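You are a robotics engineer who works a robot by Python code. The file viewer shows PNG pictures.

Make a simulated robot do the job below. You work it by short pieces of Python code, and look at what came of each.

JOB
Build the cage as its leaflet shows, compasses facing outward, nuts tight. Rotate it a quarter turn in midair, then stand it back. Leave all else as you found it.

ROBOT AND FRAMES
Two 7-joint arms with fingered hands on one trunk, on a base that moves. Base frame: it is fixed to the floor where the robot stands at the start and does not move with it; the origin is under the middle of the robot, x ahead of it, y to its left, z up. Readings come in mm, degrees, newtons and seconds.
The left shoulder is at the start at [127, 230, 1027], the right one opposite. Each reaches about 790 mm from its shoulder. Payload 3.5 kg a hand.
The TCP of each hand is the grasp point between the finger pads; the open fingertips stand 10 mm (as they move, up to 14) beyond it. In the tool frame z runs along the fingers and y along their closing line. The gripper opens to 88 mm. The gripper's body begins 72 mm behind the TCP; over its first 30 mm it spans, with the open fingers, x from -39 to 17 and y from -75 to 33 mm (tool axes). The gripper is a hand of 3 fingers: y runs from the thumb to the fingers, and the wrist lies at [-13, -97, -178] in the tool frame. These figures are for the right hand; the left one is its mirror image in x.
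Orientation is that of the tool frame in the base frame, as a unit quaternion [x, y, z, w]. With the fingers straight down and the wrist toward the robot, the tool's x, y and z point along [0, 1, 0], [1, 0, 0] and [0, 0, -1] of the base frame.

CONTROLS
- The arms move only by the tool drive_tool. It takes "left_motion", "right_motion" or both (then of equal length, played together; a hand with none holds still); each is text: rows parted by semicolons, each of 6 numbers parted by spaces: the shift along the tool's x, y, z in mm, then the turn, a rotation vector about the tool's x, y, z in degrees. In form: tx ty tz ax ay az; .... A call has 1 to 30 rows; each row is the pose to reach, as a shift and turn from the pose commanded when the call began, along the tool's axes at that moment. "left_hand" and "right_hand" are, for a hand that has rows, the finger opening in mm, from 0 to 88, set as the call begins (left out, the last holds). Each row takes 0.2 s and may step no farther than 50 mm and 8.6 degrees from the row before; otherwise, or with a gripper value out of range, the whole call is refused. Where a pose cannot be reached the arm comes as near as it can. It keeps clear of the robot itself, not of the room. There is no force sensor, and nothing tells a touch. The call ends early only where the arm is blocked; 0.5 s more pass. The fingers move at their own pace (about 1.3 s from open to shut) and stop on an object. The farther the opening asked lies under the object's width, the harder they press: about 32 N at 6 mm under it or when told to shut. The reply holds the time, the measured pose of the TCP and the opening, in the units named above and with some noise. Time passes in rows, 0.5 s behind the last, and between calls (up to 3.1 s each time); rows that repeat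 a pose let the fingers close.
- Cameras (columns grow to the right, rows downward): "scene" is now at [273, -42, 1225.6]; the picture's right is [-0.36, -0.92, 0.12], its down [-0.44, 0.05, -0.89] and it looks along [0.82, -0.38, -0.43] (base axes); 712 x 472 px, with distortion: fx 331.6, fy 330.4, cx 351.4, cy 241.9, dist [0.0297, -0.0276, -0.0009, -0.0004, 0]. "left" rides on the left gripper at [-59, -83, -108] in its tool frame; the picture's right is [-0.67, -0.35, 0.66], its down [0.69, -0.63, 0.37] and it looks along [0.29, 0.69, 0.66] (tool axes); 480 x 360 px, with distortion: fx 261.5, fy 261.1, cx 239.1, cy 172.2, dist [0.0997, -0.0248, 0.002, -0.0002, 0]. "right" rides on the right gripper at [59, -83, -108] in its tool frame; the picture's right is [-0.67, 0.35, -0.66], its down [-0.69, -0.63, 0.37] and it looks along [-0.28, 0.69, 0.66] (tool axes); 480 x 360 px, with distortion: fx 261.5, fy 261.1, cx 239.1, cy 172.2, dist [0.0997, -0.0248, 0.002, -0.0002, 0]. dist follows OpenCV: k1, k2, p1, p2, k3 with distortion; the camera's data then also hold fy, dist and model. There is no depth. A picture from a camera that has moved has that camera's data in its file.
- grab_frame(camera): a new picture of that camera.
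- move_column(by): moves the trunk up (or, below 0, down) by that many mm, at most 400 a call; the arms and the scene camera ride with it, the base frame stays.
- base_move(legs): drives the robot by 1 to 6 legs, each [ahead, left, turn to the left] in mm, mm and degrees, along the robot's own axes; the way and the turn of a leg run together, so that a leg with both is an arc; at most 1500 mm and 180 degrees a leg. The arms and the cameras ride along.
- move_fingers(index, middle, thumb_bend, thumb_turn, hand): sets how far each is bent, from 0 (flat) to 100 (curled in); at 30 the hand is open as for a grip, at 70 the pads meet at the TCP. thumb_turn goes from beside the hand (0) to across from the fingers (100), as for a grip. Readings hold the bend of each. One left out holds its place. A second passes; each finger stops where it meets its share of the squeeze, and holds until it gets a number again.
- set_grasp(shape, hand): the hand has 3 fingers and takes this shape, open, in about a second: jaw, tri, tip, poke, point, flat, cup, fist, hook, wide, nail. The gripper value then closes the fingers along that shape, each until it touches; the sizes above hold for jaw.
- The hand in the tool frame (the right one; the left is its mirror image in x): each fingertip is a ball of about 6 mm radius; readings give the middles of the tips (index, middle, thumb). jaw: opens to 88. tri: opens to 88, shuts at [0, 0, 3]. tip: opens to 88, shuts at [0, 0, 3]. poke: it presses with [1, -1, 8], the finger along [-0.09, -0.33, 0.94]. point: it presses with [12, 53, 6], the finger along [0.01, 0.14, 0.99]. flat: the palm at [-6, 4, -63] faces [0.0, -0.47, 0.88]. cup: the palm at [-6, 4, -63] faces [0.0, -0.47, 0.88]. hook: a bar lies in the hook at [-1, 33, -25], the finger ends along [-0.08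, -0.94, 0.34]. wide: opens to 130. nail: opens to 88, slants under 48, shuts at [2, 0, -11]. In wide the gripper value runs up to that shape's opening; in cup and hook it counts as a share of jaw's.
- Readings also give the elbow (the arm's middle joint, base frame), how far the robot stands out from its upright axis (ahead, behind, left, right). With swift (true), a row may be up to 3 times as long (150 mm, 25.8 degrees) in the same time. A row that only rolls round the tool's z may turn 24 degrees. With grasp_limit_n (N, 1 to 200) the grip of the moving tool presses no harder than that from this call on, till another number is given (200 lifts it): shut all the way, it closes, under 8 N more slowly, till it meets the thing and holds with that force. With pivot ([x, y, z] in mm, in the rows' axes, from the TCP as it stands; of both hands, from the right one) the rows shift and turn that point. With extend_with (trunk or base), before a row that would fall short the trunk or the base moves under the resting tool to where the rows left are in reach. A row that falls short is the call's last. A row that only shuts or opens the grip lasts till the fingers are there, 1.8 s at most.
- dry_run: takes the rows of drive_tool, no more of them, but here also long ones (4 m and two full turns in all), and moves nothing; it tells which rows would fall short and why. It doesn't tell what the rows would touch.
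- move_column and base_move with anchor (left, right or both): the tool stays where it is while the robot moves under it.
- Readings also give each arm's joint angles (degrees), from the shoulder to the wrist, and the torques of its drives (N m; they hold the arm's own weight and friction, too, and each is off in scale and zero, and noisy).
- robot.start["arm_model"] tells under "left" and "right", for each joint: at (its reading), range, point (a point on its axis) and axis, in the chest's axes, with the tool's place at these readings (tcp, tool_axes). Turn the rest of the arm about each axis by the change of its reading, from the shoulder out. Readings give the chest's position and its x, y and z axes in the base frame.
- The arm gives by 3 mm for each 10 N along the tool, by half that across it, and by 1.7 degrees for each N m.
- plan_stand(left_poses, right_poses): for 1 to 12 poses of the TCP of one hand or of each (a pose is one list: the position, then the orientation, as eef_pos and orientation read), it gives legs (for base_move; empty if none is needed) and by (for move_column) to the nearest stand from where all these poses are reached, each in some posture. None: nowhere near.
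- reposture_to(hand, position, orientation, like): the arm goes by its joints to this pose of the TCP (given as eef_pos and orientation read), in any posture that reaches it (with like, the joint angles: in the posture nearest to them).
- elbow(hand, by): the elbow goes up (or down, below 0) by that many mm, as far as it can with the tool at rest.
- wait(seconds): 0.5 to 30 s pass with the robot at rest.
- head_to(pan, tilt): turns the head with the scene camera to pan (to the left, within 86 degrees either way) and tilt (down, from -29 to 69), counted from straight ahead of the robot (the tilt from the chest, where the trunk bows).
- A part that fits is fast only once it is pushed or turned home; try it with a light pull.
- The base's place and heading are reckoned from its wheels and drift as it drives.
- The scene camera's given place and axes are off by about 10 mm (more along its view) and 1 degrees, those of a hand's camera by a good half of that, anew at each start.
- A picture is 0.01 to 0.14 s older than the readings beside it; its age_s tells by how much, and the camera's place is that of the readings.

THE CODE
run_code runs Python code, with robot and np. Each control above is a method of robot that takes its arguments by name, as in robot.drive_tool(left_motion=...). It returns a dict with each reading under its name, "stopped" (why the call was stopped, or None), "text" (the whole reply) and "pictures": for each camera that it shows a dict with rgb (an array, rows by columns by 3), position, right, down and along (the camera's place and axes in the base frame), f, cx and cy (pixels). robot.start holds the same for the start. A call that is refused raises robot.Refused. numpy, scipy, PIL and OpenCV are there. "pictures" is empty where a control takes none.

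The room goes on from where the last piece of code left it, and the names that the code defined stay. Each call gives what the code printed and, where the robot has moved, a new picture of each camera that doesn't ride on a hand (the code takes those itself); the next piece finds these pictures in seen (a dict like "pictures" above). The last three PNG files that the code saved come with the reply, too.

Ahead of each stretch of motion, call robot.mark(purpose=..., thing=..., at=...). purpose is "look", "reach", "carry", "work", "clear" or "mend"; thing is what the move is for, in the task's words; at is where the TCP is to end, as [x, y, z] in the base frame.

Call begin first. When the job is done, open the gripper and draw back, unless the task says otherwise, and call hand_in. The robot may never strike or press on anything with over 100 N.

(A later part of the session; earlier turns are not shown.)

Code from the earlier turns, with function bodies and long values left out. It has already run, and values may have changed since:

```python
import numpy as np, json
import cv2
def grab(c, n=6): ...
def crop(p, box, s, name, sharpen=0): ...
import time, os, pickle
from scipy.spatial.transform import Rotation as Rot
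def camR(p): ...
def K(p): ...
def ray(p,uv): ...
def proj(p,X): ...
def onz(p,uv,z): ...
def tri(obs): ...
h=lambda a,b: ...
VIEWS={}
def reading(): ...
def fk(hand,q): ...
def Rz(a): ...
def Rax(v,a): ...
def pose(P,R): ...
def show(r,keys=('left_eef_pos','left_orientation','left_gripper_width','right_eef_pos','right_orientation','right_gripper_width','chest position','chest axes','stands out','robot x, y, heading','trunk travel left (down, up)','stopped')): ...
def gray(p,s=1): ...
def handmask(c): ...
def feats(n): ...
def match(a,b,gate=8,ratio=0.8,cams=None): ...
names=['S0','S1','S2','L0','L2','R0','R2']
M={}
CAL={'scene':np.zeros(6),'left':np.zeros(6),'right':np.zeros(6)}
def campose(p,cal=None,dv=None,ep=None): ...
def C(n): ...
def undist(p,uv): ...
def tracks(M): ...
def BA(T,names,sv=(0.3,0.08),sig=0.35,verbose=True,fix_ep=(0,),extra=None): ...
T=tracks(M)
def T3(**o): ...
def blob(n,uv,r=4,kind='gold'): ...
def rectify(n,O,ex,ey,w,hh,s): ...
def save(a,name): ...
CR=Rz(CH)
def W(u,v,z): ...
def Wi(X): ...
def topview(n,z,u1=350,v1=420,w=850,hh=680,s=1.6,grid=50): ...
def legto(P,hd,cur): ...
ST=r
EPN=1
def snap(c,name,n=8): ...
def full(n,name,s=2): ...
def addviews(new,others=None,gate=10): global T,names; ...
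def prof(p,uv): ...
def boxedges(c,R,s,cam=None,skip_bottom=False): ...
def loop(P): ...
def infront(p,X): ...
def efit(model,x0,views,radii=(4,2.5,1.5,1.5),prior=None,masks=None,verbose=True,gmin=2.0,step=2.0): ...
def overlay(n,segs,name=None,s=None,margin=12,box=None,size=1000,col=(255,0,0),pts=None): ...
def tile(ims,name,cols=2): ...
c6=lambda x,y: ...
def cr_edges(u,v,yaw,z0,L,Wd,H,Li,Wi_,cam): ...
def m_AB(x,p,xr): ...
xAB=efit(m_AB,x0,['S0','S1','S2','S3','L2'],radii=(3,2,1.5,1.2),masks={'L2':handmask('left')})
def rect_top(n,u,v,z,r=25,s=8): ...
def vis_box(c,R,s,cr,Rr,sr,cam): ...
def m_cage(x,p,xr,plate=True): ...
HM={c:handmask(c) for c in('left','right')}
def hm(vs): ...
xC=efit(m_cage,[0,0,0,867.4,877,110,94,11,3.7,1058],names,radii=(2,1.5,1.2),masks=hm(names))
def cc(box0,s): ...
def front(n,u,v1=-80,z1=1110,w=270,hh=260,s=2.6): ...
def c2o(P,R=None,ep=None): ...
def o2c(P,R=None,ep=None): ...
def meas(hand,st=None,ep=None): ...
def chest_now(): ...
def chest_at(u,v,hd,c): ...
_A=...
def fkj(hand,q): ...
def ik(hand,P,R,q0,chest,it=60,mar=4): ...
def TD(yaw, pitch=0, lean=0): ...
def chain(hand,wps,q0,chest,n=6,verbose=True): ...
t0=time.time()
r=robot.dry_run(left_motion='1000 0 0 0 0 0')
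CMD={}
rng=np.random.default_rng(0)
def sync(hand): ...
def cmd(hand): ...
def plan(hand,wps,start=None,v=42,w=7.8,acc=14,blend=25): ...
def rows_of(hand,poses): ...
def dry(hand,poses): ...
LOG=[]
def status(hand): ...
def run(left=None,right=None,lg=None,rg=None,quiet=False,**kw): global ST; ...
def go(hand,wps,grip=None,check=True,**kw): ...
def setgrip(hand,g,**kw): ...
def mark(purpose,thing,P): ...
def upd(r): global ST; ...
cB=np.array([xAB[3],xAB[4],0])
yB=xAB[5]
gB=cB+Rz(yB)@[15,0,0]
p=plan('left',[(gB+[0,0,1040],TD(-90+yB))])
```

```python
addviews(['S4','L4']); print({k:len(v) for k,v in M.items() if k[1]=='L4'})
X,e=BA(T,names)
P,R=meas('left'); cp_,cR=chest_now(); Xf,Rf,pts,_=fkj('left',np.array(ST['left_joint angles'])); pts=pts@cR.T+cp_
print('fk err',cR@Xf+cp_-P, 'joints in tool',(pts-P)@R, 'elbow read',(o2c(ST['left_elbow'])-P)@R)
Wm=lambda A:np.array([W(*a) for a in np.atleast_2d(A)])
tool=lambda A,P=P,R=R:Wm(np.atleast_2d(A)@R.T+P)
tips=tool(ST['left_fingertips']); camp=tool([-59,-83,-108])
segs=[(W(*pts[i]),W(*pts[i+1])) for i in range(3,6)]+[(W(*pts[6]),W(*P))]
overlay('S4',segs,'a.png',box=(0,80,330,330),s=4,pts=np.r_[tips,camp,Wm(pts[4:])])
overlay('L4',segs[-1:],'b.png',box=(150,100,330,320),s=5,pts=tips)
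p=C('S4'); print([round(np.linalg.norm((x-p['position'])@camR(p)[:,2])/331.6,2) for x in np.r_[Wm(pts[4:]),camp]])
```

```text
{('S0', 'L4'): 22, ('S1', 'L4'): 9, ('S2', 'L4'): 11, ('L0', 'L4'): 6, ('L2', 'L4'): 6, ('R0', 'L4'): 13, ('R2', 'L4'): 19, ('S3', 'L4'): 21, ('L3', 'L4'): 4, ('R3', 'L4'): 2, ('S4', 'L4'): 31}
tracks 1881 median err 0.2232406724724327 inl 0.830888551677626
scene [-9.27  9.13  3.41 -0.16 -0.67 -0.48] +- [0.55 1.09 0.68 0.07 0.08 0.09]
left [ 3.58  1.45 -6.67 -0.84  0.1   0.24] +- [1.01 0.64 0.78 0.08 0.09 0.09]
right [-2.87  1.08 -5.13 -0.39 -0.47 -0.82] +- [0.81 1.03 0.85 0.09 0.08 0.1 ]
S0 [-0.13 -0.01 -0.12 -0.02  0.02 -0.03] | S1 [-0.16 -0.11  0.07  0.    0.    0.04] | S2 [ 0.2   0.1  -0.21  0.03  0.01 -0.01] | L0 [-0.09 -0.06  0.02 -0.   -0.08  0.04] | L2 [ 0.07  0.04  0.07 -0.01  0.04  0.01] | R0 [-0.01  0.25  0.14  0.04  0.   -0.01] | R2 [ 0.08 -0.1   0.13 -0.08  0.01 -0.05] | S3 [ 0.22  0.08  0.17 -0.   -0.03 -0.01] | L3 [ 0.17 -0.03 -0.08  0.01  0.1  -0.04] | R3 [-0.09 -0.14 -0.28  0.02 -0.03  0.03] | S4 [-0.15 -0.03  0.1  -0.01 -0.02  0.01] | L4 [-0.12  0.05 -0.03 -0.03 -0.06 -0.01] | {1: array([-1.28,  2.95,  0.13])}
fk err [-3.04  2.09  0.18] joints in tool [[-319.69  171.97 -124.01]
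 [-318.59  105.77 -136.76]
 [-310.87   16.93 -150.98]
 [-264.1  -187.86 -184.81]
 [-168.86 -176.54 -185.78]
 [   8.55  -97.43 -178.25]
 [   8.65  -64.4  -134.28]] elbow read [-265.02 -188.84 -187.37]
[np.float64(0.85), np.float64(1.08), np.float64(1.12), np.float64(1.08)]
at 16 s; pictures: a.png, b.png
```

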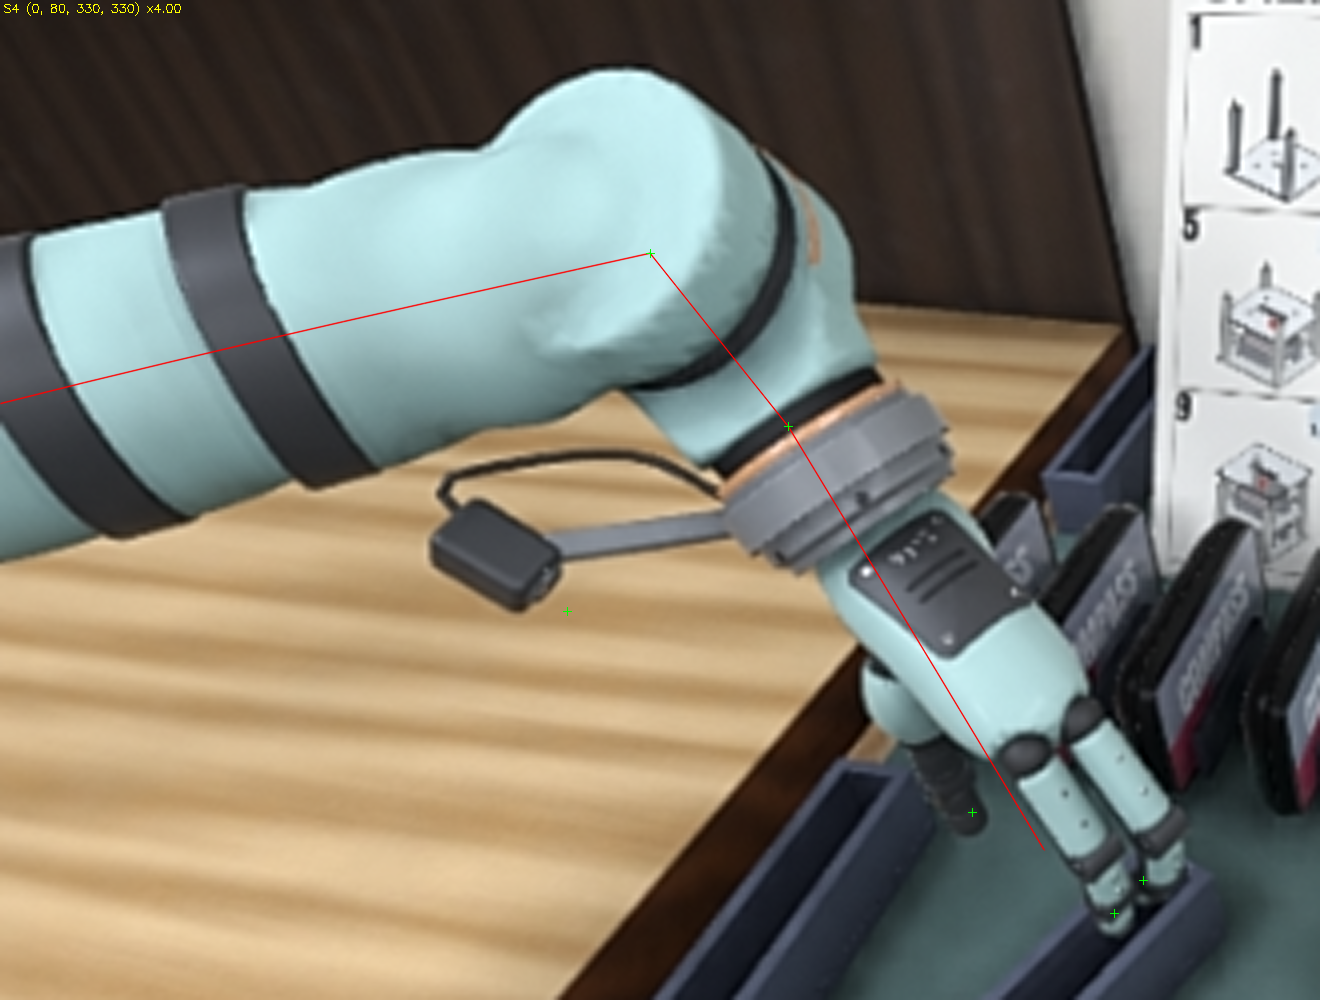

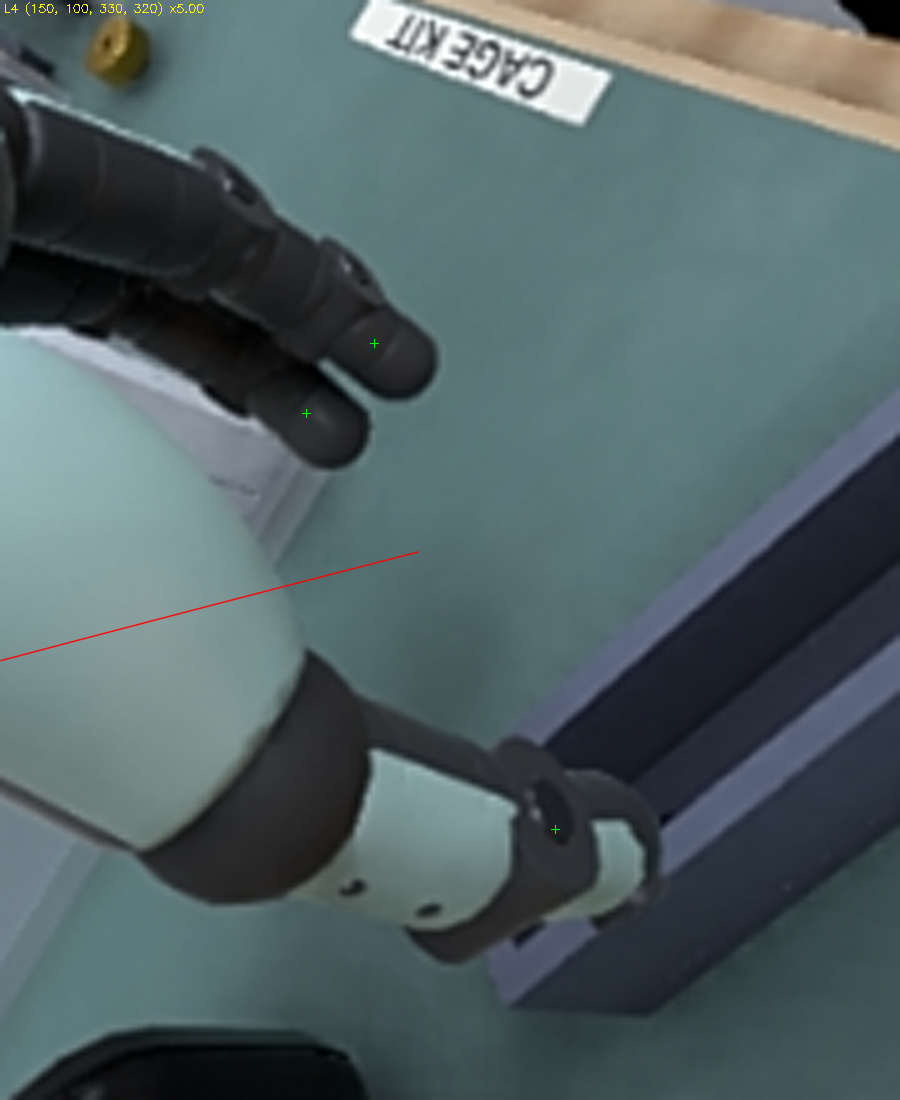

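```python
I3=np.eye(3)
ENV={}
def setposts(u0=0.3,v0=-0.7):
    for a,na in((-1,'F'),(1,'B')):
        for b,nb in((1,'L'),(-1,'R')):
            ENV['post'+na+nb]=(np.array([u0+a*94,v0+b*94,968.4]),I3,np.array([22,22,182.4]))
            ENV['stud'+na+nb]=(np.array([u0+a*97.5,v0+b*97.5,1070]),I3,np.array([6,6,23]))
setposts()
ENV['table']=(np.array([40,-400,847.4]),I3,np.array([590,1640,40])); ENV['base']=(np.array([0,0,872.3]),I3,np.array([222,222,10]))
ENV['desk']=(np.array([0,933,880]),I3,np.array([700,1000,46])); ENV['wall']=(np.array([385,0,1200]),I3,np.array([100,3000,1000]))
ENV['deskback']=(np.array([330,933,1200]),I3,np.array([60,1000,700]))
ENV['leaflet']=(np.array([199,129.5,1003]),Rax([0,1,0],30.3),np.array([4,420,302]))
for i,v in enumerate((217,272,327,382)): ENV[f'comp{i+1}']=(np.array([45,v,908]),I3,np.array([133,21,81]))
for i in range(8): ENV[f'win{i+1}']=(np.array([-185+42*i,-227,911.4]),I3,np.array([6,178,88]))
ENV['deck']=(np.array([190,-206,973]),I3,np.array([6,210,210])); ENV['lid']=(np.array([262,-206,978]),I3,np.array([6,222,222]))
ENV['crA']=(np.array([-129,377.6,886.4]),Rz(1),np.array([146,34,38])); ENV['crB']=(np.array([-146,261,886.4]),Rz(-19.2),np.array([146,34,38])); ENV['crC']=(np.array([222,388,886.4]),I3,np.array([146,34,38]))
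ENV['logger']=(np.array([230,-750,990]),I3,np.array([220,700,260]))
def caps(hand,P,R,pts=None,grip=60,axes=None):
    s=1 if hand=='right' else -1; t=lambda x,y,z:P+R@np.array([s*x,y,z],float); g=grip/2+6
    out={'wrist':(t(-8.5,-97,-178),t(-8.5,-97,-178),48),'neck':(t(-8.5,-85,-162),t(-8.5,-58,-126),35),'palm':(t(-6,-42,-105),t(-4,5,-70),24),
         'cam':(t(59,-83,-108),t(68,-104,-128),16),'bracket':(t(59,-90,-118),t(15,-65,-128),8),
         'thumb0':(t(0,-40,-80),t(0,-g-12,-40),15),'thumb1':(t(0,-g-10,-35),t(0,-g,3),7.5),
         'idx0':(t(12,20,-65),t(8,g+8,-22),9),'idx1':(t(8,g+8,-22),t(5,g,3),6.5),'mid0':(t(-14,20,-65),t(-11,g+8,-22),9),'mid1':(t(-11,g+8,-22),t(-9,g,3),6.5)}
    if pts is not None: out.update({'fore':(pts[4],pts[5],39),'elb':(pts[3],pts[4],48),'upper':(pts[2],pts[3],52)})
    return out
def sdbox(X,b):
    q=np.abs((X-b[0])@b[1])-b[2]/2; return np.linalg.norm(np.maximum(q,0),axis=-1)+np.minimum(q.max(-1),0)
def clear(hand,P,R,pts=None,grip=60,skip=(),top=3,held=None):
    res=[]; cs=caps(hand,np.array(P,float),R,pts,grip); nm=list(cs); f=np.linspace(0,1,14)[:,None]
    X=np.array([a+f*(b-a) for a,b,_ in cs.values()]); rr=np.array([c[2] for c in cs.values()])
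    for k,b in ENV.items():
        if k in skip: continue
        d=sdbox(X,b).min(1)-rr; i=d.argmin(); res.append((round(float(d[i])),nm[i],k))
        if held is not None: res.append((round(float(sdbox(held@R.T+P,b).min())),'held',k))
    return sorted(res)[:top]
def swivel(hand,P,R,q0,chest,steps=40):
    cp_,cR=chest; q,_,_,pts=ik(hand,P,R,q0,chest); out=[(q,pts)]; rg=_A[hand][3]; Pd=cR.T@(np.array(P,float)-cp_); Rd=cR.T@R
    for sg in(1,-1):
        qq=q.copy(); prev=None
        for i in range(steps):
            J=fkj(hand,qq)[3].copy(); J[3:]*=200; n=np.linalg.svd(J)[2][-1]
            if prev is None: n=n*np.sign(n[2])*sg
            elif n@prev<0: n=-n
            prev=n; qq=qq+n*8
            for _ in range(3):
                X,Rc,pts,J=fkj(hand,qq); e=np.r_[Pd-X,Rot.from_matrix(Rd@Rc.T).as_rotvec()]; qq=qq+np.degrees(np.linalg.pinv(J)@e)
            if (qq<rg[:,0]+2).any() or (qq>rg[:,1]-2).any(): break
            out.append((qq.copy(),fkj(hand,qq)[2]@cR.T+cp_))
    return sorted(out,key=lambda o:o[1][3][2])
ch=chest_now()
for tg in([10,-40.7,902],[10,39.3,902]):
    q=chain('left',[([-130,255,892],TD(-109)),([-20,180,960],TD(-90)),(tg,TD(-90))],ST['left_joint angles'],ch)[-1][0]
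    for q,pts in swivel('left',tg,TD(-90),q,ch)[::3]: print('   ',np.round(q),np.round(pts[3]),clear('left',tg,TD(-90),pts,40,skip=('base','table')))
```

```text
[-130  255  892] q [ 56.  74. -42. 108. 145. -93. -41.] err 0.0 0.0 worst 0.0 elbow [-314.  518. 1059.] wrist [ -86.  342. 1070.]
[-20 180 960] q [  72.   55.  -38.   88.  135. -100.  -14.] err 0.0 0.0 worst 0.0 elbow [-228.  438. 1049.] wrist [  -7.  277. 1138.]
[ 10. -41. 902.] q [ 81.  18. -41.  63. 109. -92. -12.] err 0.0 0.0 worst 0.0 elbow [-177.  253. 1016.] wrist [  23.   56. 1080.]
    [  73.   -6.    2.   63.   81. -125.  -10.] [-217.  162.  962.] [(-39, 'fore', 'postFL'), (5, 'fore', 'studFL'), (25, 'wrist', 'postBL')]
    [  74.  -12.   13.   63.   73. -131.  -12.] [-228.  137.  964.] [(-46, 'fore', 'postFL'), (3, 'fore', 'studFL'), (25, 'wrist', 'postBL')]
    [  76.  -18.   24.   63.   64. -135.  -15.] [-237.  114.  971.] [(-35, 'fore', 'postFL'), (2, 'fore', 'studFL'), (25, 'wrist', 'postBL')]
    [  75.    6.  -19.   63.   95. -111.   -9.] [-196.  211.  977.] [(-11, 'fore', 'postFL'), (12, 'fore', 'studFL'), (25, 'wrist', 'postBL')]
    [ 79.  15. -34.  63. 104. -98. -11.] [-182.  242. 1001.] [(5, 'fore', 'postFL'), (19, 'fore', 'studFL'), (25, 'wrist', 'postBL')]
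    [ 84.  21. -50.  63. 114. -86. -14.] [-172.  263. 1034.] [(15, 'fore', 'postFL'), (25, 'wrist', 'postBL'), (27, 'fore', 'studFL')]
    [ 91.  26. -65.  64. 124. -74. -20.] [-165.  273. 1071.] [(15, 'cam', 'postFL'), (25, 'wrist', 'postBL'), (31, 'fore', 'studFL')]
    [ 99.  29. -80.  64. 136. -64. -26.] [-163.  274. 1108.] [(15, 'cam', 'postFL'), (25, 'wrist', 'postBL'), (33, 'fore', 'studFL')]
    [106.  29. -94.  64. 149. -56. -35.] [-164.  265. 1142.] [(15, 'cam', 'postFL'), (25, 'wrist', 'postBL'), (34, 'fore', 'studFL')]
[-130  255  892] q [ 56.  74. -42. 108. 145. -93. -41.] err 0.0 0.0 worst 0.0 elbow [-314.  518. 1059.] wrist [ -86.  342. 1070.]
[-20 180 960] q [  72.   55.  -38.   88.  135. -100.  -14.] err 0.0 0.0 worst 0.0 elbow [-228.  438. 1049.] wrist [  -7.  277. 1138.]
[ 10.  39. 902.] q [ 75.  29. -39.  73. 115. -96. -13.] err 0.0 0.0 worst 0.0 elbow [-186.  319. 1006.] wrist [  23.  136. 1080.]
    [  67.   -0.    6.   73.   94. -140.   -2.] [-219.  202.  939.] [(19, 'upper', 'crB'), (20, 'fore', 'postFL'), (27, 'wrist', 'postBL')]
    [  68.   -7.   16.   73.   89. -149.   -2.] [-226.  172.  941.] [(5, 'fore', 'postFL'), (27, 'wrist', 'postBL'), (29, 'fore', 'studFL')]
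    [  67.   10.   -9.   73.  101. -126.   -5.] [-207.  247.  948.] [(-7, 'upper', 'crB'), (22, 'cam', 'postFL'), (27, 'wrist', 'postBL')]
    [  73.  -16.   32.   73.   79. -159.   -5.] [-236.  130.  956.] [(-18, 'fore', 'postFL'), (11, 'fore', 'studFL'), (27, 'wrist', 'postBL')]
    [  77.  -21.   42.   73.   70. -160.  -10.] [-241.  109.  969.] [(-30, 'fore', 'postFL'), (0, 'fore', 'studFL'), (27, 'wrist', 'postBL')]
    [  73.   26.  -33.   73.  112. -102.  -11.] [-190.  308.  990.] [(22, 'cam', 'postFL'), (27, 'wrist', 'postBL'), (34, 'upper', 'crB')]
    [ 79.  33. -48.  73. 119. -89. -16.] [-182.  331. 1028.] [(22, 'cam', 'postFL'), (27, 'wrist', 'postBL'), (37, 'wrist', 'studBL')]
    [ 86.  39. -63.  74. 127. -76. -22.] [-177.  342. 1068.] [(22, 'cam', 'postFL'), (27, 'wrist', 'postBL'), (37, 'wrist', 'studBL')]
    [ 95.  42. -78.  74. 137. -66. -29.] [-175.  343. 1108.] [(22, 'cam', 'postFL'), (27, 'wrist', 'postBL'), (37, 'wrist', 'studBL')]
    [103.  42. -93.  74. 149. -58. -38.] [-175.  335. 1145.] [(22, 'cam', 'postFL'), (27, 'wrist', 'postBL'), (37, 'wrist', 'studBL')]
at 16 s; pictures: none, as the robot has not moved
```

```python
CRS=(146,34,38); ZM=867.4
def m_cradle(P,R,Pr,Rr,p):   # P = centre of the box, cage frame
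    top=lambda P,R:loop([W(*(P+R@np.array([a*67.1,b*11.1,19]))) for a,b in((1,1),(1,-1),(-1,-1),(-1,1))])
    return vis_box(W(*P),CR@R,CRS,W(*Pr),CR@Rr,CRS,p['position'])+top(P,R)
def m_cr4(x,p,xr): return m_cradle(np.array([x[0],x[1],x[3]]),Rz(x[2]),np.array([xr[0],xr[1],xr[3]]),Rz(xr[2]),p)
vs=['S1','S3','L2','S4','L4']
xB=efit(m_cr4,[-146,261,-19.2,886.4],vs,masks=hm(vs)); 
xb2=efit(m_cr4,xB,['L4'],masks=hm(['L4']))
xC=efit(m_cage,xC,names,radii=(1.5,1.2),masks=hm(names))
gB=np.array([xB[0],xB[1],0])+Rz(xB[2])@[12,0,0]; RB=TD(-90+xB[2])
mark('reach','holder 1',gB+[0,0,895])
go('left',[(gB+[0,1,935],RB),(gB+[0,1,894],RB,20)],grip=56)
setgrip('left',0)
print(ST['left_fingertips'],ST['left_joint torques'])
snap('left','L5');snap('scene','S5');full('L5','b.png',2.5);crop(VIEWS['S5'],(140,200,400,420),5,'a.png',.6)
```

```text
fit [-146.35  263.79  -19.09  885.43] +- [0.04 0.02 0.03 0.04] {'S1': (354, 0.12), 'S3': (267, 0.12), 'L2': (217, 0.13), 'S4': (309, 0.13), 'L4': (447, 0.13)}
fit [-146.59  263.63  -19.11  884.87] +- [0.1  0.1  0.05 0.27] {'L4': (446, 0.13)}
fit [  -0.23    0.51    0.24  868.23  876.87  110.89   94.1     9.59    2.28 1059.16] +- [0.05 0.02 0.01 0.1  0.07 0.05 0.02 0.02 0.04 0.06] {'S0': (1201, 0.24), 'S1': (918, 0.2), 'S2': (946, 0.25), 'L0': (452, 0.15), 'L2': (553, 0.21), 'R0': (625, 0.29), 'R2': (727, 0.24), 'S3': (951, 0.25), 'L3': (820, 0.46), 'R3': (622, 0.33), 'S4': (1175, 0.2), 'L4': (253, 0.32)}
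dry left 5 every row is in reach
NOTE ["left joints allow a turn about the tool's z of: [40.0, -150.0]"]
t=17.3 left at [-135.52  262.11  894.  ] meas-cmd [-0.52  1.25 -0.  ] [-0.22  0.05 -0.08] grip 54.9 q [ 73.  84. -66. 110. 150. -80. -54.] elbow [-317.  522. 1124.]
NOTE ["left joints allow a turn about the tool's z of: [40.0, -150.0]"]
t=18.8 left at [-135.41  262.2   894.1 ] meas-cmd [-0.41  1.33  0.1 ] [-0.22  0.05 -0.08] grip 29.0 q [ 73.  84. -66. 110. 150. -80. -54.] elbow [-321.  520. 1125.]
[[-5.4, 19.4, 3.0], [9.3, 20.8, 3.3], [-0.8, -21.4, 1.8]] [10.5, 7.91, 4.5, 0.02, 0.28, 0.17, 0.03]
at 19 s; pictures: scene, b.png, a.png
```

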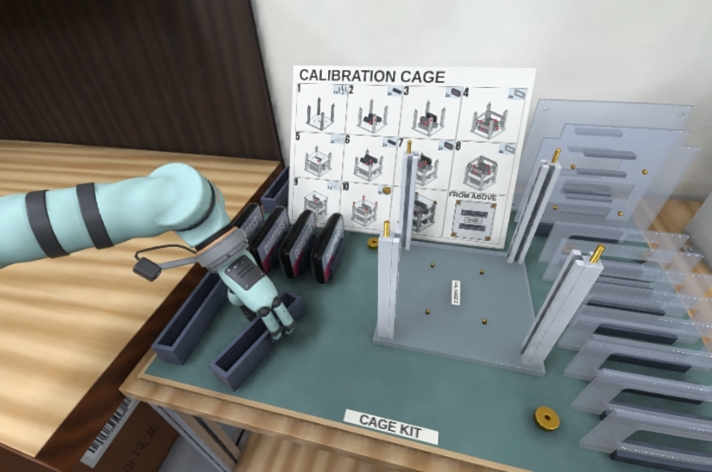

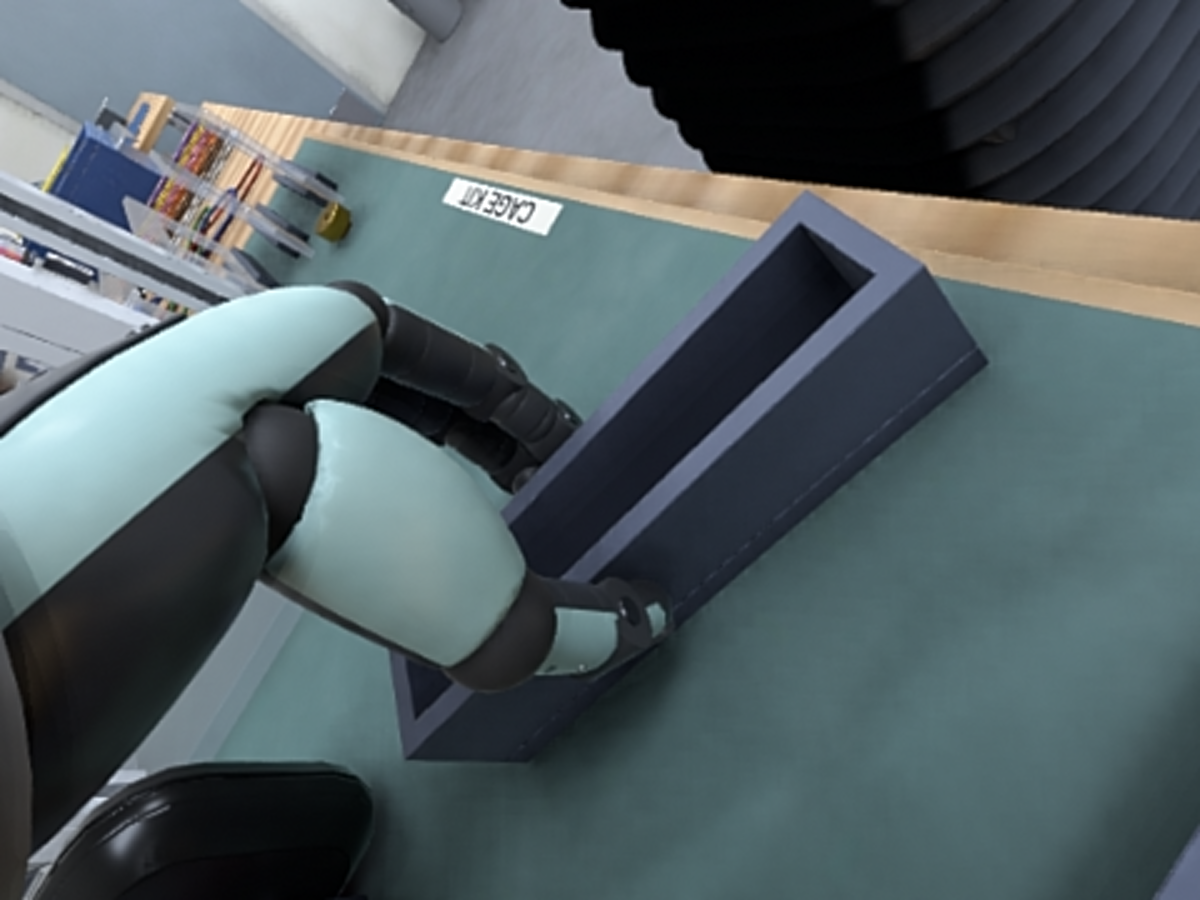

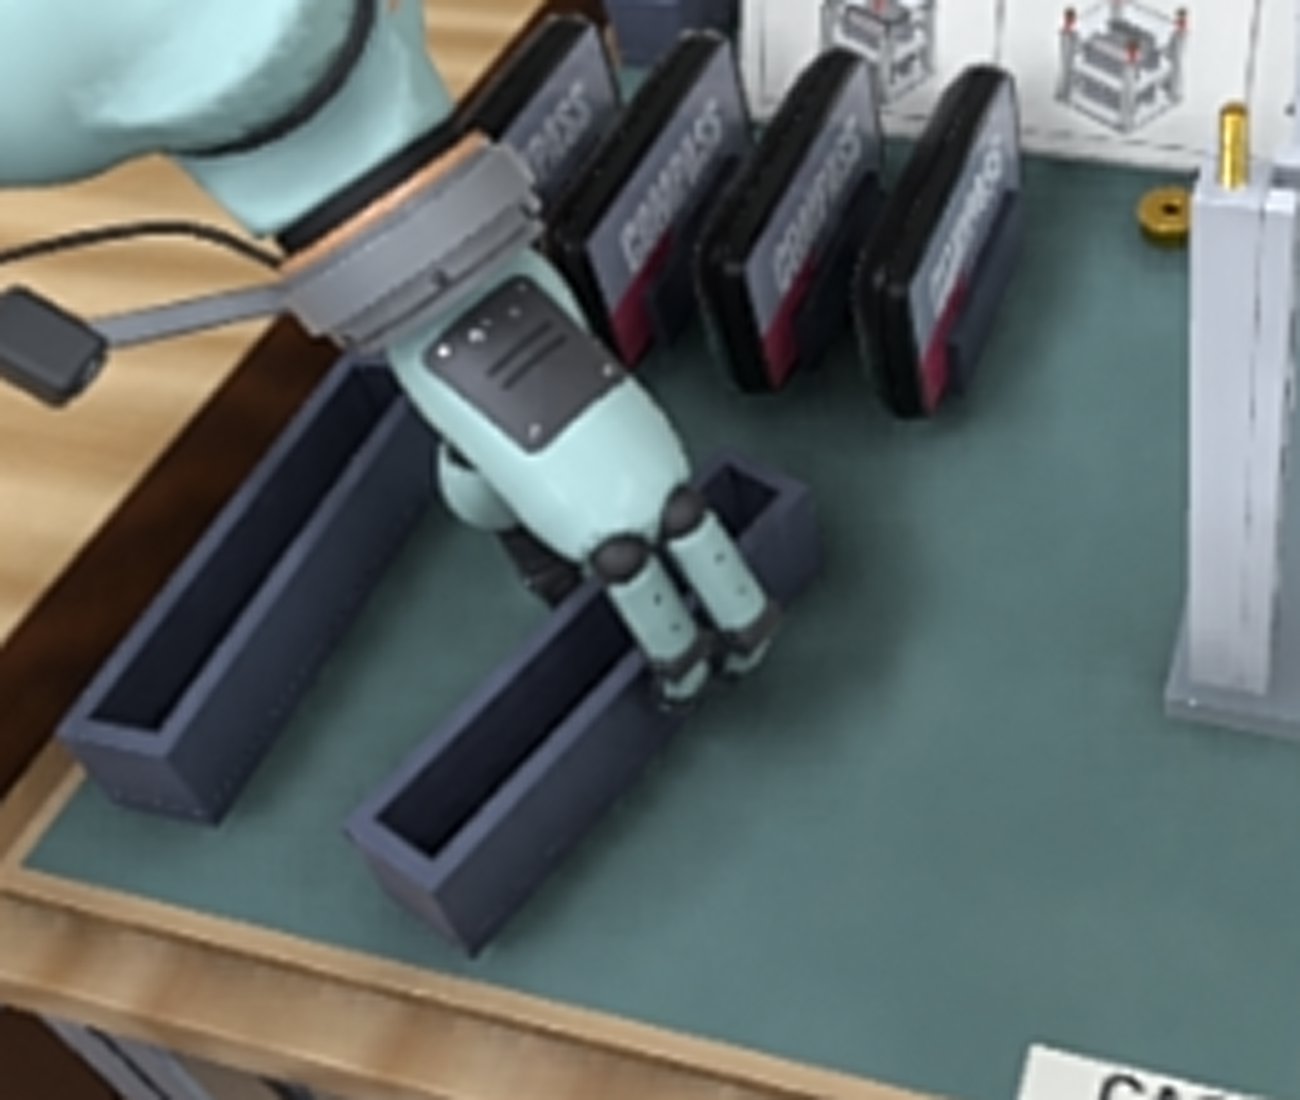

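```python
CSH=np.array([868.6,877.1,111.2,94.05,10.95,3.65,1059.5])
def m_cagep(x,p,xr,plate=True):
    f=lambda x:np.r_[x[:3],CSH+np.array([1,1,0,0,0,0,1])*x[3]]
    return m_cage(f(x),p,f(xr),plate)
xc=efit(m_cagep,[0,1.5,0,0],names,radii=(3,2,1.5,1.2),masks=hm(names))
for n in ['S3','L3','R3','S4','S5']: efit(m_cagep,xc,[n],radii=(2,1.2),masks=hm([n]))
# pose of a held thing in the tool frame, from one or more pictures
def toolpose(n):
    p=VIEWS[n]; hand=p['cam']
    # tool pose consistent with this very picture's camera pose
    q=C(n); Rc=camR(q); Pc=q['position']; cal=CAL[hand]
    Rn=Rc@Rot.from_rotvec(np.radians(cal[3:])).as_matrix().T; Pn=Pc-Rn@cal[:3]
    Rt=Rn@MNT[hand][1].T; return Wi(Pn-Rt@MNT[hand][0]),CR.T@Rt
MNT={}
for hand in('left','right'):
    ps=[];rs=[]
    for n,p in VIEWS.items():
        if p['cam']==hand and 'st' in p:
            Pt=np.array(p['st'][hand+'_eef_pos']);Rt=Rot.from_quat(p['st'][hand+'_orientation']).as_matrix(); ps.append(Rt.T@(p['position']-Pt)); rs.append(Rt.T@camR(p))
    print(hand,np.array(ps),[np.degrees(Rot.from_matrix(r_@rs[0].T).as_rotvec()) for r_ in rs]); MNT[hand]=(np.mean(ps,0),Rot.from_matrix(rs).mean().as_matrix())
    print(MNT[hand][1].T)
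def dpose(x,P,R): return P+x[:3],Rot.from_rotvec(np.radians(x[3:6])).as_matrix()@R
def fit6(mfun,P,R,vs,masks=None,prior=(4,4,4,3,3,3),**kw):
    x=efit(lambda x,p,xr:mfun(*dpose(x,P,R),*dpose(xr,P,R),p),np.zeros(6),vs,masks=hm(vs) if masks is None else masks,prior=prior,**kw); return dpose(x,P,R)
def rv(R): return np.degrees(Rot.from_matrix(R).as_rotvec())
Pq,Rq=fit6(m_cradle,np.array([xB[0],xB[1],xB[3]]),Rz(xB[2]),['L5','S5']); print(Pq,rv(Rq))
Pq,Rq=fit6(m_cradle,Pq,Rq,['L5']); print(Pq,rv(Rq))
Pt,Rt=toolpose('L5'); HELD=(Rt.T@(Pq-Pt),Rt.T@Rq); print('tool',Pt,'held',HELD)
overlay('L5',m_cradle(Pq,Rq,Pq,Rq,C('L5')),'a.png')
```

```text
fit [ 0.67  2.13  0.19 -1.  ] +- [0.02 0.01 0.01 0.04] {'S0': (1491, 0.18), 'S1': (1477, 0.18), 'S2': (1086, 0.2), 'L0': (705, 0.13), 'L2': (960, 0.08), 'R0': (763, 0.2), 'R2': (841, 0.17), 'S3': (1264, 0.17), 'L3': (1064, 0.2), 'R3': (756, 0.18), 'S4': (1476, 0.17), 'L4': (446, 0.29)}
fit [ 0.51  2.12  0.25 -0.56] +- [0.13 0.04 0.02 0.2 ] {'S3': (1253, 0.17)}
fit [ 0.45  2.28  0.13 -0.49] +- [0.07 0.05 0.03 0.23] {'L3': (1068, 0.15)}
fit [ 0.47  1.69  0.19 -0.51] +- [0.14 0.07 0.02 0.28] {'R3': (763, 0.08)}
fit [ 0.4   2.12  0.22 -0.43] +- [0.08 0.03 0.02 0.11] {'S4': (1473, 0.17)}
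fit [ 0.38  1.83  0.2  -0.34] +- [0.08 0.03 0.02 0.12] {'S5': (1459, 0.17)}
left [[ -57.73  -82.64 -107.48]
 [ -59.25  -84.83 -106.36]
 [ -58.79  -83.7  -108.46]] [array([0., 0., 0.]), array([ 0.2 , -0.22, -0.07]), array([ 0.24, -0.13, -0.07])]
[[-0.67 -0.35  0.65]
 [ 0.69 -0.63  0.36]
 [ 0.29  0.69  0.66]]
right [[  57.96  -84.39 -106.9 ]] [array([0., 0., 0.])]
[[-0.67  0.35 -0.66]
 [-0.69 -0.63  0.36]
 [-0.29  0.69  0.66]]
fit [ 0.82  2.79  0.41 -0.01 -0.67  1.07] +- [0.04 0.04 0.06 0.08 0.07 0.05] {'L5': (505, 0.2), 'S5': (289, 0.27)}
[-145.53  266.58  885.84] [  0.1   -0.66 -18.02]
fit [ 0.19  0.32  0.57 -0.06  0.4  -0.29] +- [0.05 0.05 0.09 0.07 0.1  0.07] {'L5': (508, 0.13)}
[-145.34  266.9   886.41] [ -0.02  -0.27 -18.31]
tool [-135.54  262.42  894.98] held (array([-10.73,  -1.03,   8.56]), array([[ 1.  , -0.01, -0.  ],
       [-0.01, -1.  ,  0.  ],
       [-0.  , -0.  , -1.  ]]))
at 19 s; pictures: a.png
```

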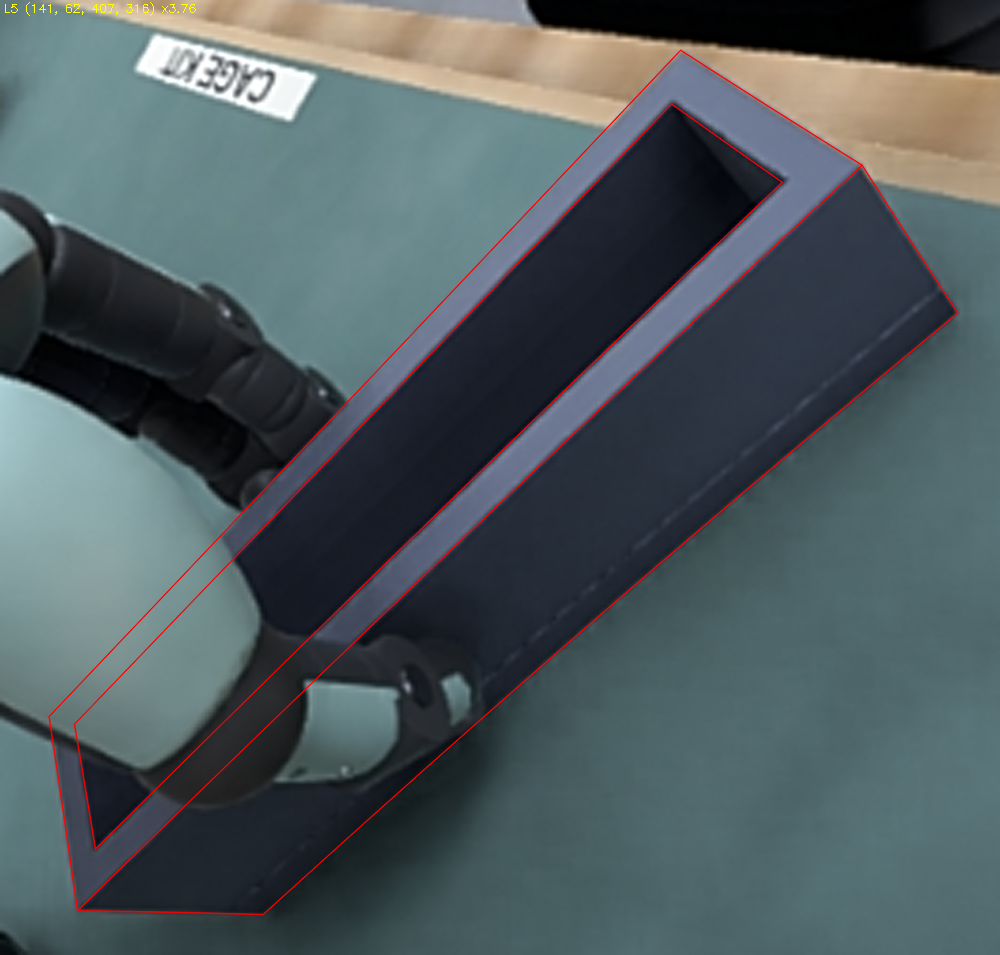

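```python
xc=np.array([0.5,2.05,0.2,-0.6])
def G(u,v,z,R=None):
    P=np.array([xc[0],xc[1],xc[3]])+Rz(xc[2])@np.array([u,v,z],float)
    return P if R is None else (P,Rz(xc[2])@R)
def Gi(P,R=None):
    Q=Rz(-xc[2])@(np.array(P)-np.array([xc[0],xc[1],xc[3]])); return Q if R is None else (Q,Rz(-xc[2])@R)
def tcp_for(P,R,held=None):
    held=HELD if held is None else held
    Rt=R@held[1].T; return P-Rt@held[0],Rt
def boxpts(held,s,n=7):
    return np.concatenate([a+np.linspace(0,1,n*3)[:,None]*(b-a) for a,b in boxedges(held[0],held[1],s)])
def simulate(hand,poses,grip=60,skip=(),held=None,q0=None,chest=None,every=1,top=4):
    q=np.array(ST[hand+'_joint angles'] if q0 is None else q0,float); ch=chest_now() if chest is None else chest; worst={}; bad=0
    for i,(P,R) in enumerate(poses):
        q,e1,e2,pts=ik(hand,P,R,q,ch,it=10,mar=2); bad=max(bad,e1+3*e2)
        if i%every==0 or i==len(poses)-1:
            for d,a,b in clear(hand,P,R,pts,grip,skip,top=6,held=held):
                if (a,b) not in worst or d<worst[a,b][0]: worst[a,b]=(d,i)
    print('sim',len(poses),'rows, ik err %.1f'%bad,'q',np.round(q),'elbow',np.round(pts[3]),sorted([(d,a,b,i) for (a,b),(d,i) in worst.items()])[:top]); return q
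setposts(xc[0],xc[1]); ENV.pop('crB',None)
Ph,Rh=tcp_for(*G(0,-40,896.1+15,I3)); P0,R0=cmd('left')
wps=[(P0+[0,0,45],R0),([-40,215,1000],None),([Ph[0],165,1000],Rh),([Ph[0],20,985],Rh),(Ph+[0,0,35],Rh),(Ph,Rh,15)]
wps[1]=([-40,215,1000],TD(-96))
p=plan('left',wps,blend=40); simulate('left',p,30,skip=('table','base'),held=boxpts(HELD,CRS),top=6); dry('left',p)
```

```text
sim 16 rows, ik err 0.0 q [ 98.  29. -75.  63. 135. -69. -24.] elbow [-163.  274. 1107.] [(0, 'held', 'comp1', 3), (10, 'held', 'postBL', 8), (10, 'held', 'postFL', 8), (18, 'cam', 'postFL', 14), (19, 'held', 'comp2', 3), (26, 'cam', 'studFL', 11)]
dry left 16 every row is in reach
at 19 s; pictures: scene
```

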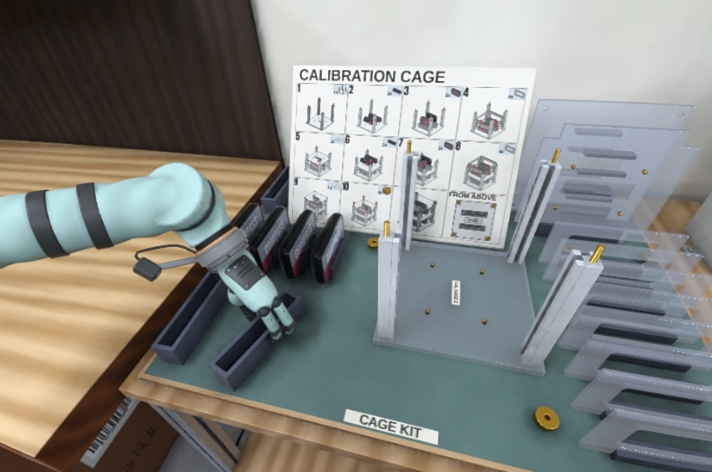

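```python
wps=[(P0+[0,0,95],R0),([Ph[0],195,1005],Rh),([Ph[0],20,990],Rh,30),(Ph+[0,0,35],Rh),(Ph,Rh,15)]
p=plan('left',wps,blend=40); simulate('left',p,30,skip=('table','base'),held=boxpts(HELD,CRS),top=6)
assert dry('left',p)
mark('carry','holder 1',Ph)
import builtins
_run=run
def run(*a,**k):
    import io,contextlib
    s=io.StringIO()
    try:
        with contextlib.redirect_stdout(s): return _run(*a,**k)
    finally:
        for l in s.getvalue().splitlines():
            if not(l.startswith('NOTE') and l.count("joints allow")==l.count('", "')+1): print(l)
run(left=p)
snap('left','L6');snap('scene','S6');full('L6','b.png',2.5);crop(VIEWS['S6'],(300,150,620,400),4,'a.png',.6)
```

```text
sim 19 rows, ik err 0.0 q [ 98.  29. -75.  63. 135. -69. -24.] elbow [-163.  274. 1107.] [(10, 'held', 'postBL', 10), (10, 'held', 'postFL', 10), (18, 'cam', 'postFL', 17), (19, 'held', 'comp1', 4), (26, 'cam', 'studFL', 14), (26, 'held', 'comp2', 4)]
dry left 19 every row is in reach
t=23.7 left at [ 12.74 -38.77 919.3 ] meas-cmd [1.35 0.31 0.28] [-0.15  0.22  0.18] grip 23.6 q [ 97.  30. -74.  65. 133. -70. -23.] elbow [-164.  279. 1110.]
at 24 s; pictures: scene, b.png, a.png
```

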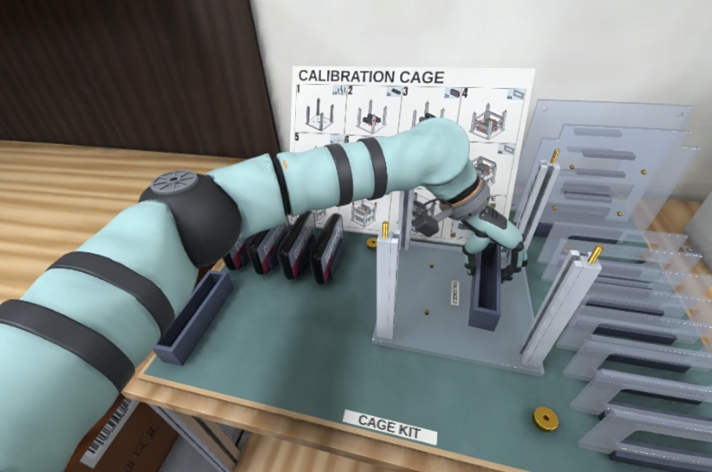

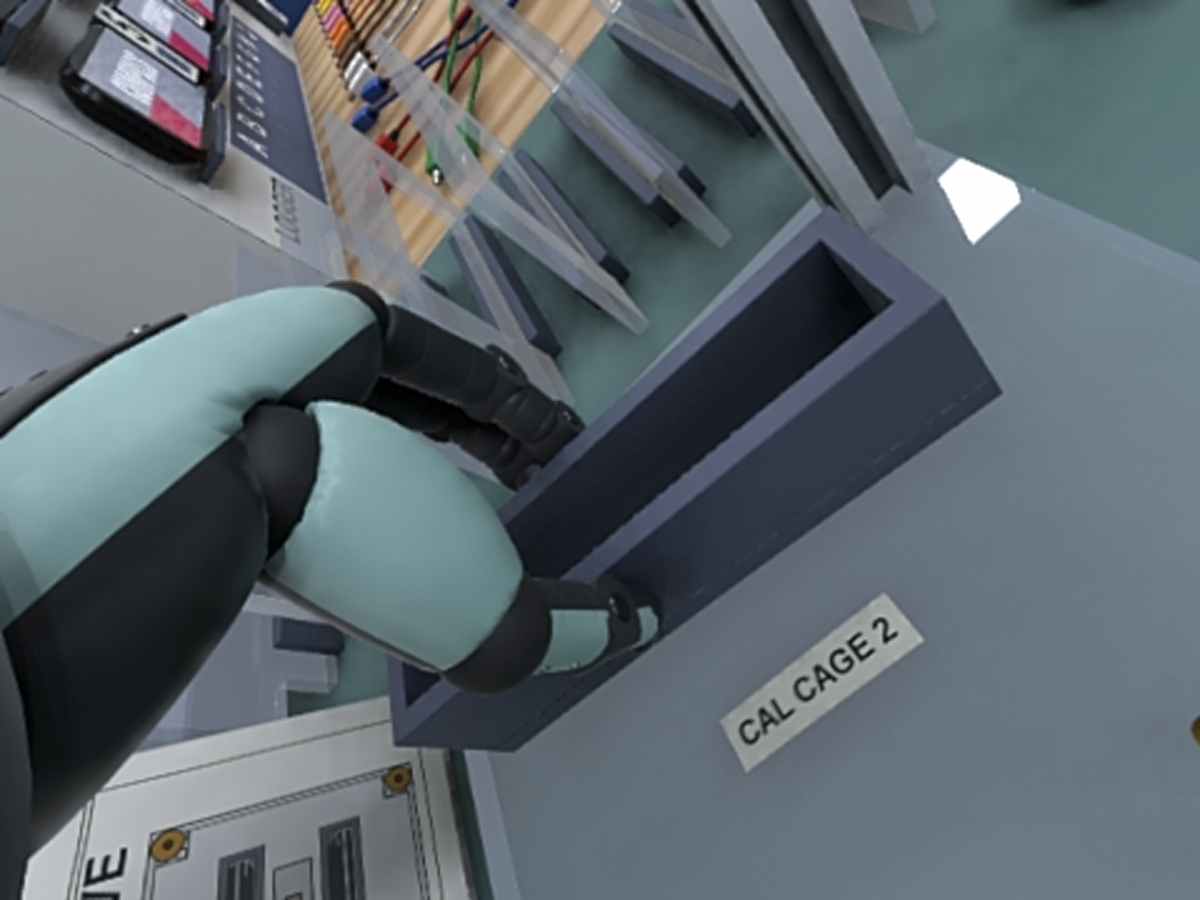

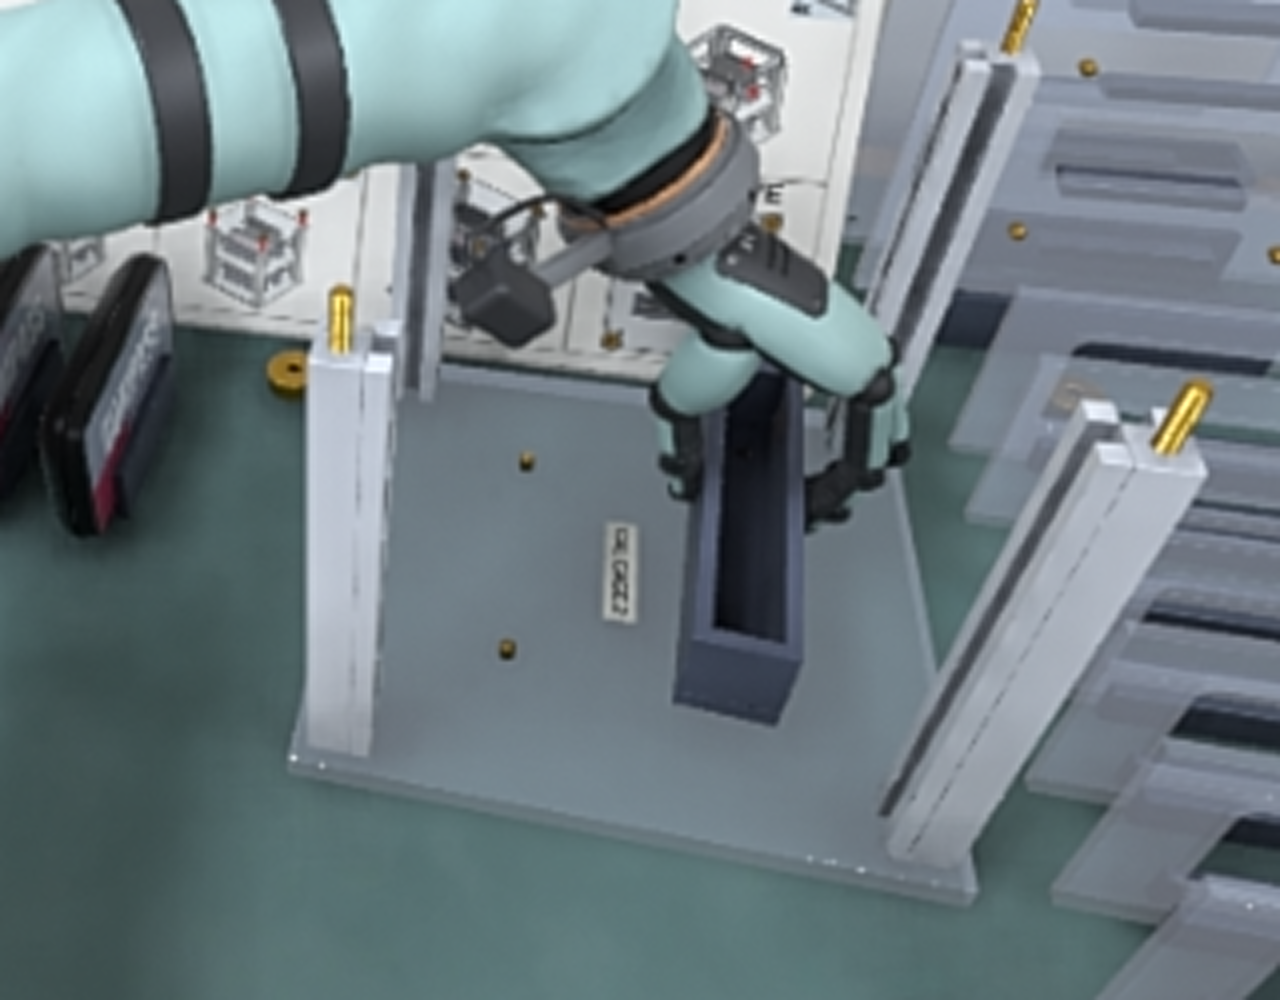

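```python
print(ST['left_fingertips'],ST['left_bend'])
def m_label(x,p,xr): return loop([W(*G(x[0]+a*x[2]/2,x[1]+b*x[3]/2,x[4])) for a,b in((1,1),(1,-1),(-1,-1),(-1,1))])
xL=efit(m_label,[0,0,54,14,877.3],['S1','S3','L3','R3','S4','L2','R2'],radii=(2,1.5,1.2))
def m_cage6(P,R,Pr,Rr,p,plate=True,label=True,zmin=None):
    # cage with full pose: P = place of the cage point (0,0,877.1), cage frame
    def parts(P,R):
        f=lambda *a:W(*(P+R@(np.array(a,float)-[0,0,877.1]))); RR=CR@R; z0=877.1 if zmin is None else zmin
        bx=[(f(0,0,872.85),RR,(222.4,222.4,8.5))] if plate else []; ex=[]
        for a in(-1,1):
            for b in(-1,1):
                bx.append((f(a*94.05,b*94.05,(z0+1059.5)/2),RR,(21.9,21.9,1059.5-z0)))
                for s_ in(-1,1):
                    ex.append((f(a*83.1,b*94.05+s_*3.65,z0),f(a*83.1,b*94.05+s_*3.65,1059.5),-a*RR[:,0]))
                    ex.append((f(a*94.05+s_*3.65,b*83.1,z0),f(a*94.05+s_*3.65,b*83.1,1059.5),-b*RR[:,1]))
        lb=loop([f(xL[0]+a*xL[2]/2,xL[1]+b*xL[3]/2,xL[4]) for a,b in((1,1),(1,-1),(-1,-1),(-1,1))]) if label else []
        return bx,ex,lb
    (bx,ex,lb),(br,er,_)=parts(P,R),parts(Pr,Rr); out=list(lb)
    for b,r_ in zip(bx,br): out+=vis_box(*b,*r_,p['position'])
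    for e_,r_ in zip(ex,er):
        d=p['position']-r_[0]; d[2]=0
        if d@r_[2]/np.linalg.norm(d)>0.3: out.append(e_[:2])
    return out
def hull_mask(n,pts,m=None,grow=3):
    p=C(n); m=np.full(p['rgb'].shape[:2],255,np.uint8) if m is None else m.copy()
    pts=np.array(pts); pts=pts[infront(p,pts)]
    if len(pts)>2:
        hl=cv2.convexHull(np.clip(proj(p,pts),-3000,3000).astype(np.float32)).astype(np.int32); cv2.fillPoly(m,[hl],0); cv2.polylines(m,[hl],True,0,2*grow)
    return m
def arm_mask(n,hands=('left','right')):
    p=C(n); st=p['st']; m=np.full(p['rgb'].shape[:2],255,np.uint8) if p['cam']=='scene' else HM[p['cam']].copy()
    for hand in hands:
        if hand==p['cam']: continue
        P,R=meas(hand,st,p['ep']); cp_,cR=o2c(st['chest position'],np.array(st['chest axes']).T,p['ep']); pts=fkj(hand,np.array(st[hand+'_joint angles']))[2]@cR.T+cp_
        for a,b,r_ in caps(hand,P,R,pts,st[hand+'_gripper_width']).values():
            for f in np.linspace(0,1,10):
                X=W(*(a+f*(b-a))); Xc=(X-p['position'])@camR(p)
                if infront(p,X)[0]: cv2.circle(m,tuple(int(v) for v in proj(p,X)[0]),int((r_+3)*p['f']/Xc[2]*np.linalg.norm(Xc)/Xc[2]),0,-1)
    return m
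def rel_fit(mfun,Pq,Rq,n,size,cage_kw={},extra_occ=(),show=None,prior=(5,5,5,4,4,4),radii=(6,4,2.5,1.5,1.2)):
    m=arm_mask(n); Pq,Rq=fit6(mfun,Pq,Rq,[n],{n:m},prior=prior,radii=radii,verbose=False)
    m2=hull_mask(n,Wm(boxpts((Pq,Rq),size)),m)
    for o in extra_occ: m2=hull_mask(n,Wm(boxpts((o[0],o[1]),o[2])),m2)
    mc=lambda P,R,Pr,Rr,p:m_cage6(P,R,Pr,Rr,p,**cage_kw)
    Pc,Rc=fit6(mc,*G(0,0,877.1,I3),[n],{n:m2},prior=(1.5,1.5,1,.3,.3,.3),radii=(4,2.5,1.5,1.2),verbose=False)
    rel=Rc.T@(Pq-Pc)+[0,0,877.1],Rc.T@Rq
    print(n,'part in cage',rel[0],rv(rel[1]),'| cage seen',Pc-G(0,0,877.1),rv(Rc@Rz(-xc[2])))
    im=overlay(n,mfun(Pq,Rq,Pq,Rq,C(n))+mc(Pc,Rc,Pc,Rc,C(n)),show,size=1000)
    return (Pq,Rq),rel,im
Pt,Rt=toolpose('L6')
(Pq,Rq),relL,_=rel_fit(m_cradle,Pt+Rt@HELD[0],Rt@HELD[1],'L6',CRS,show='a.png')
_,relS,_=rel_fit(m_cradle,Pq,Rq,'S6',CRS,show='b.png',prior=(1,1,1,.5,.5,.5),radii=(2,1.5,1.2))
```

```text
[[-5.4, 19.4, 3.0], [7.3, 20.3, 3.3], [0.9, -21.0, 2.2]] [59.0, 58.0, 60.0, 100.0]
fit [  0.38   0.04  50.98  12.55 877.2 ] +- [0.26 0.08 0.43 0.15 0.22] {'S1': (32, 0.1), 'S3': (32, 0.08), 'L3': (29, 0.05), 'R3': (26, 0.06), 'S4': (36, 0.05), 'L2': (24, 0.07), 'R2': (22, 0.08)}
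L6 part in cage [  0.59 -41.44 907.99] [ 0.64  0.57 -0.65] | cage seen [-0.83 -0.08 -0.61] [-0.01 -0.33 -0.02]
S6 part in cage [ -2.27 -41.06 906.9 ] [ 2.64  0.14 -0.4 ] | cage seen [-0.24 -0.18  0.5 ] [0.01 0.04 0.01]
at 24 s; pictures: a.png, b.png
```

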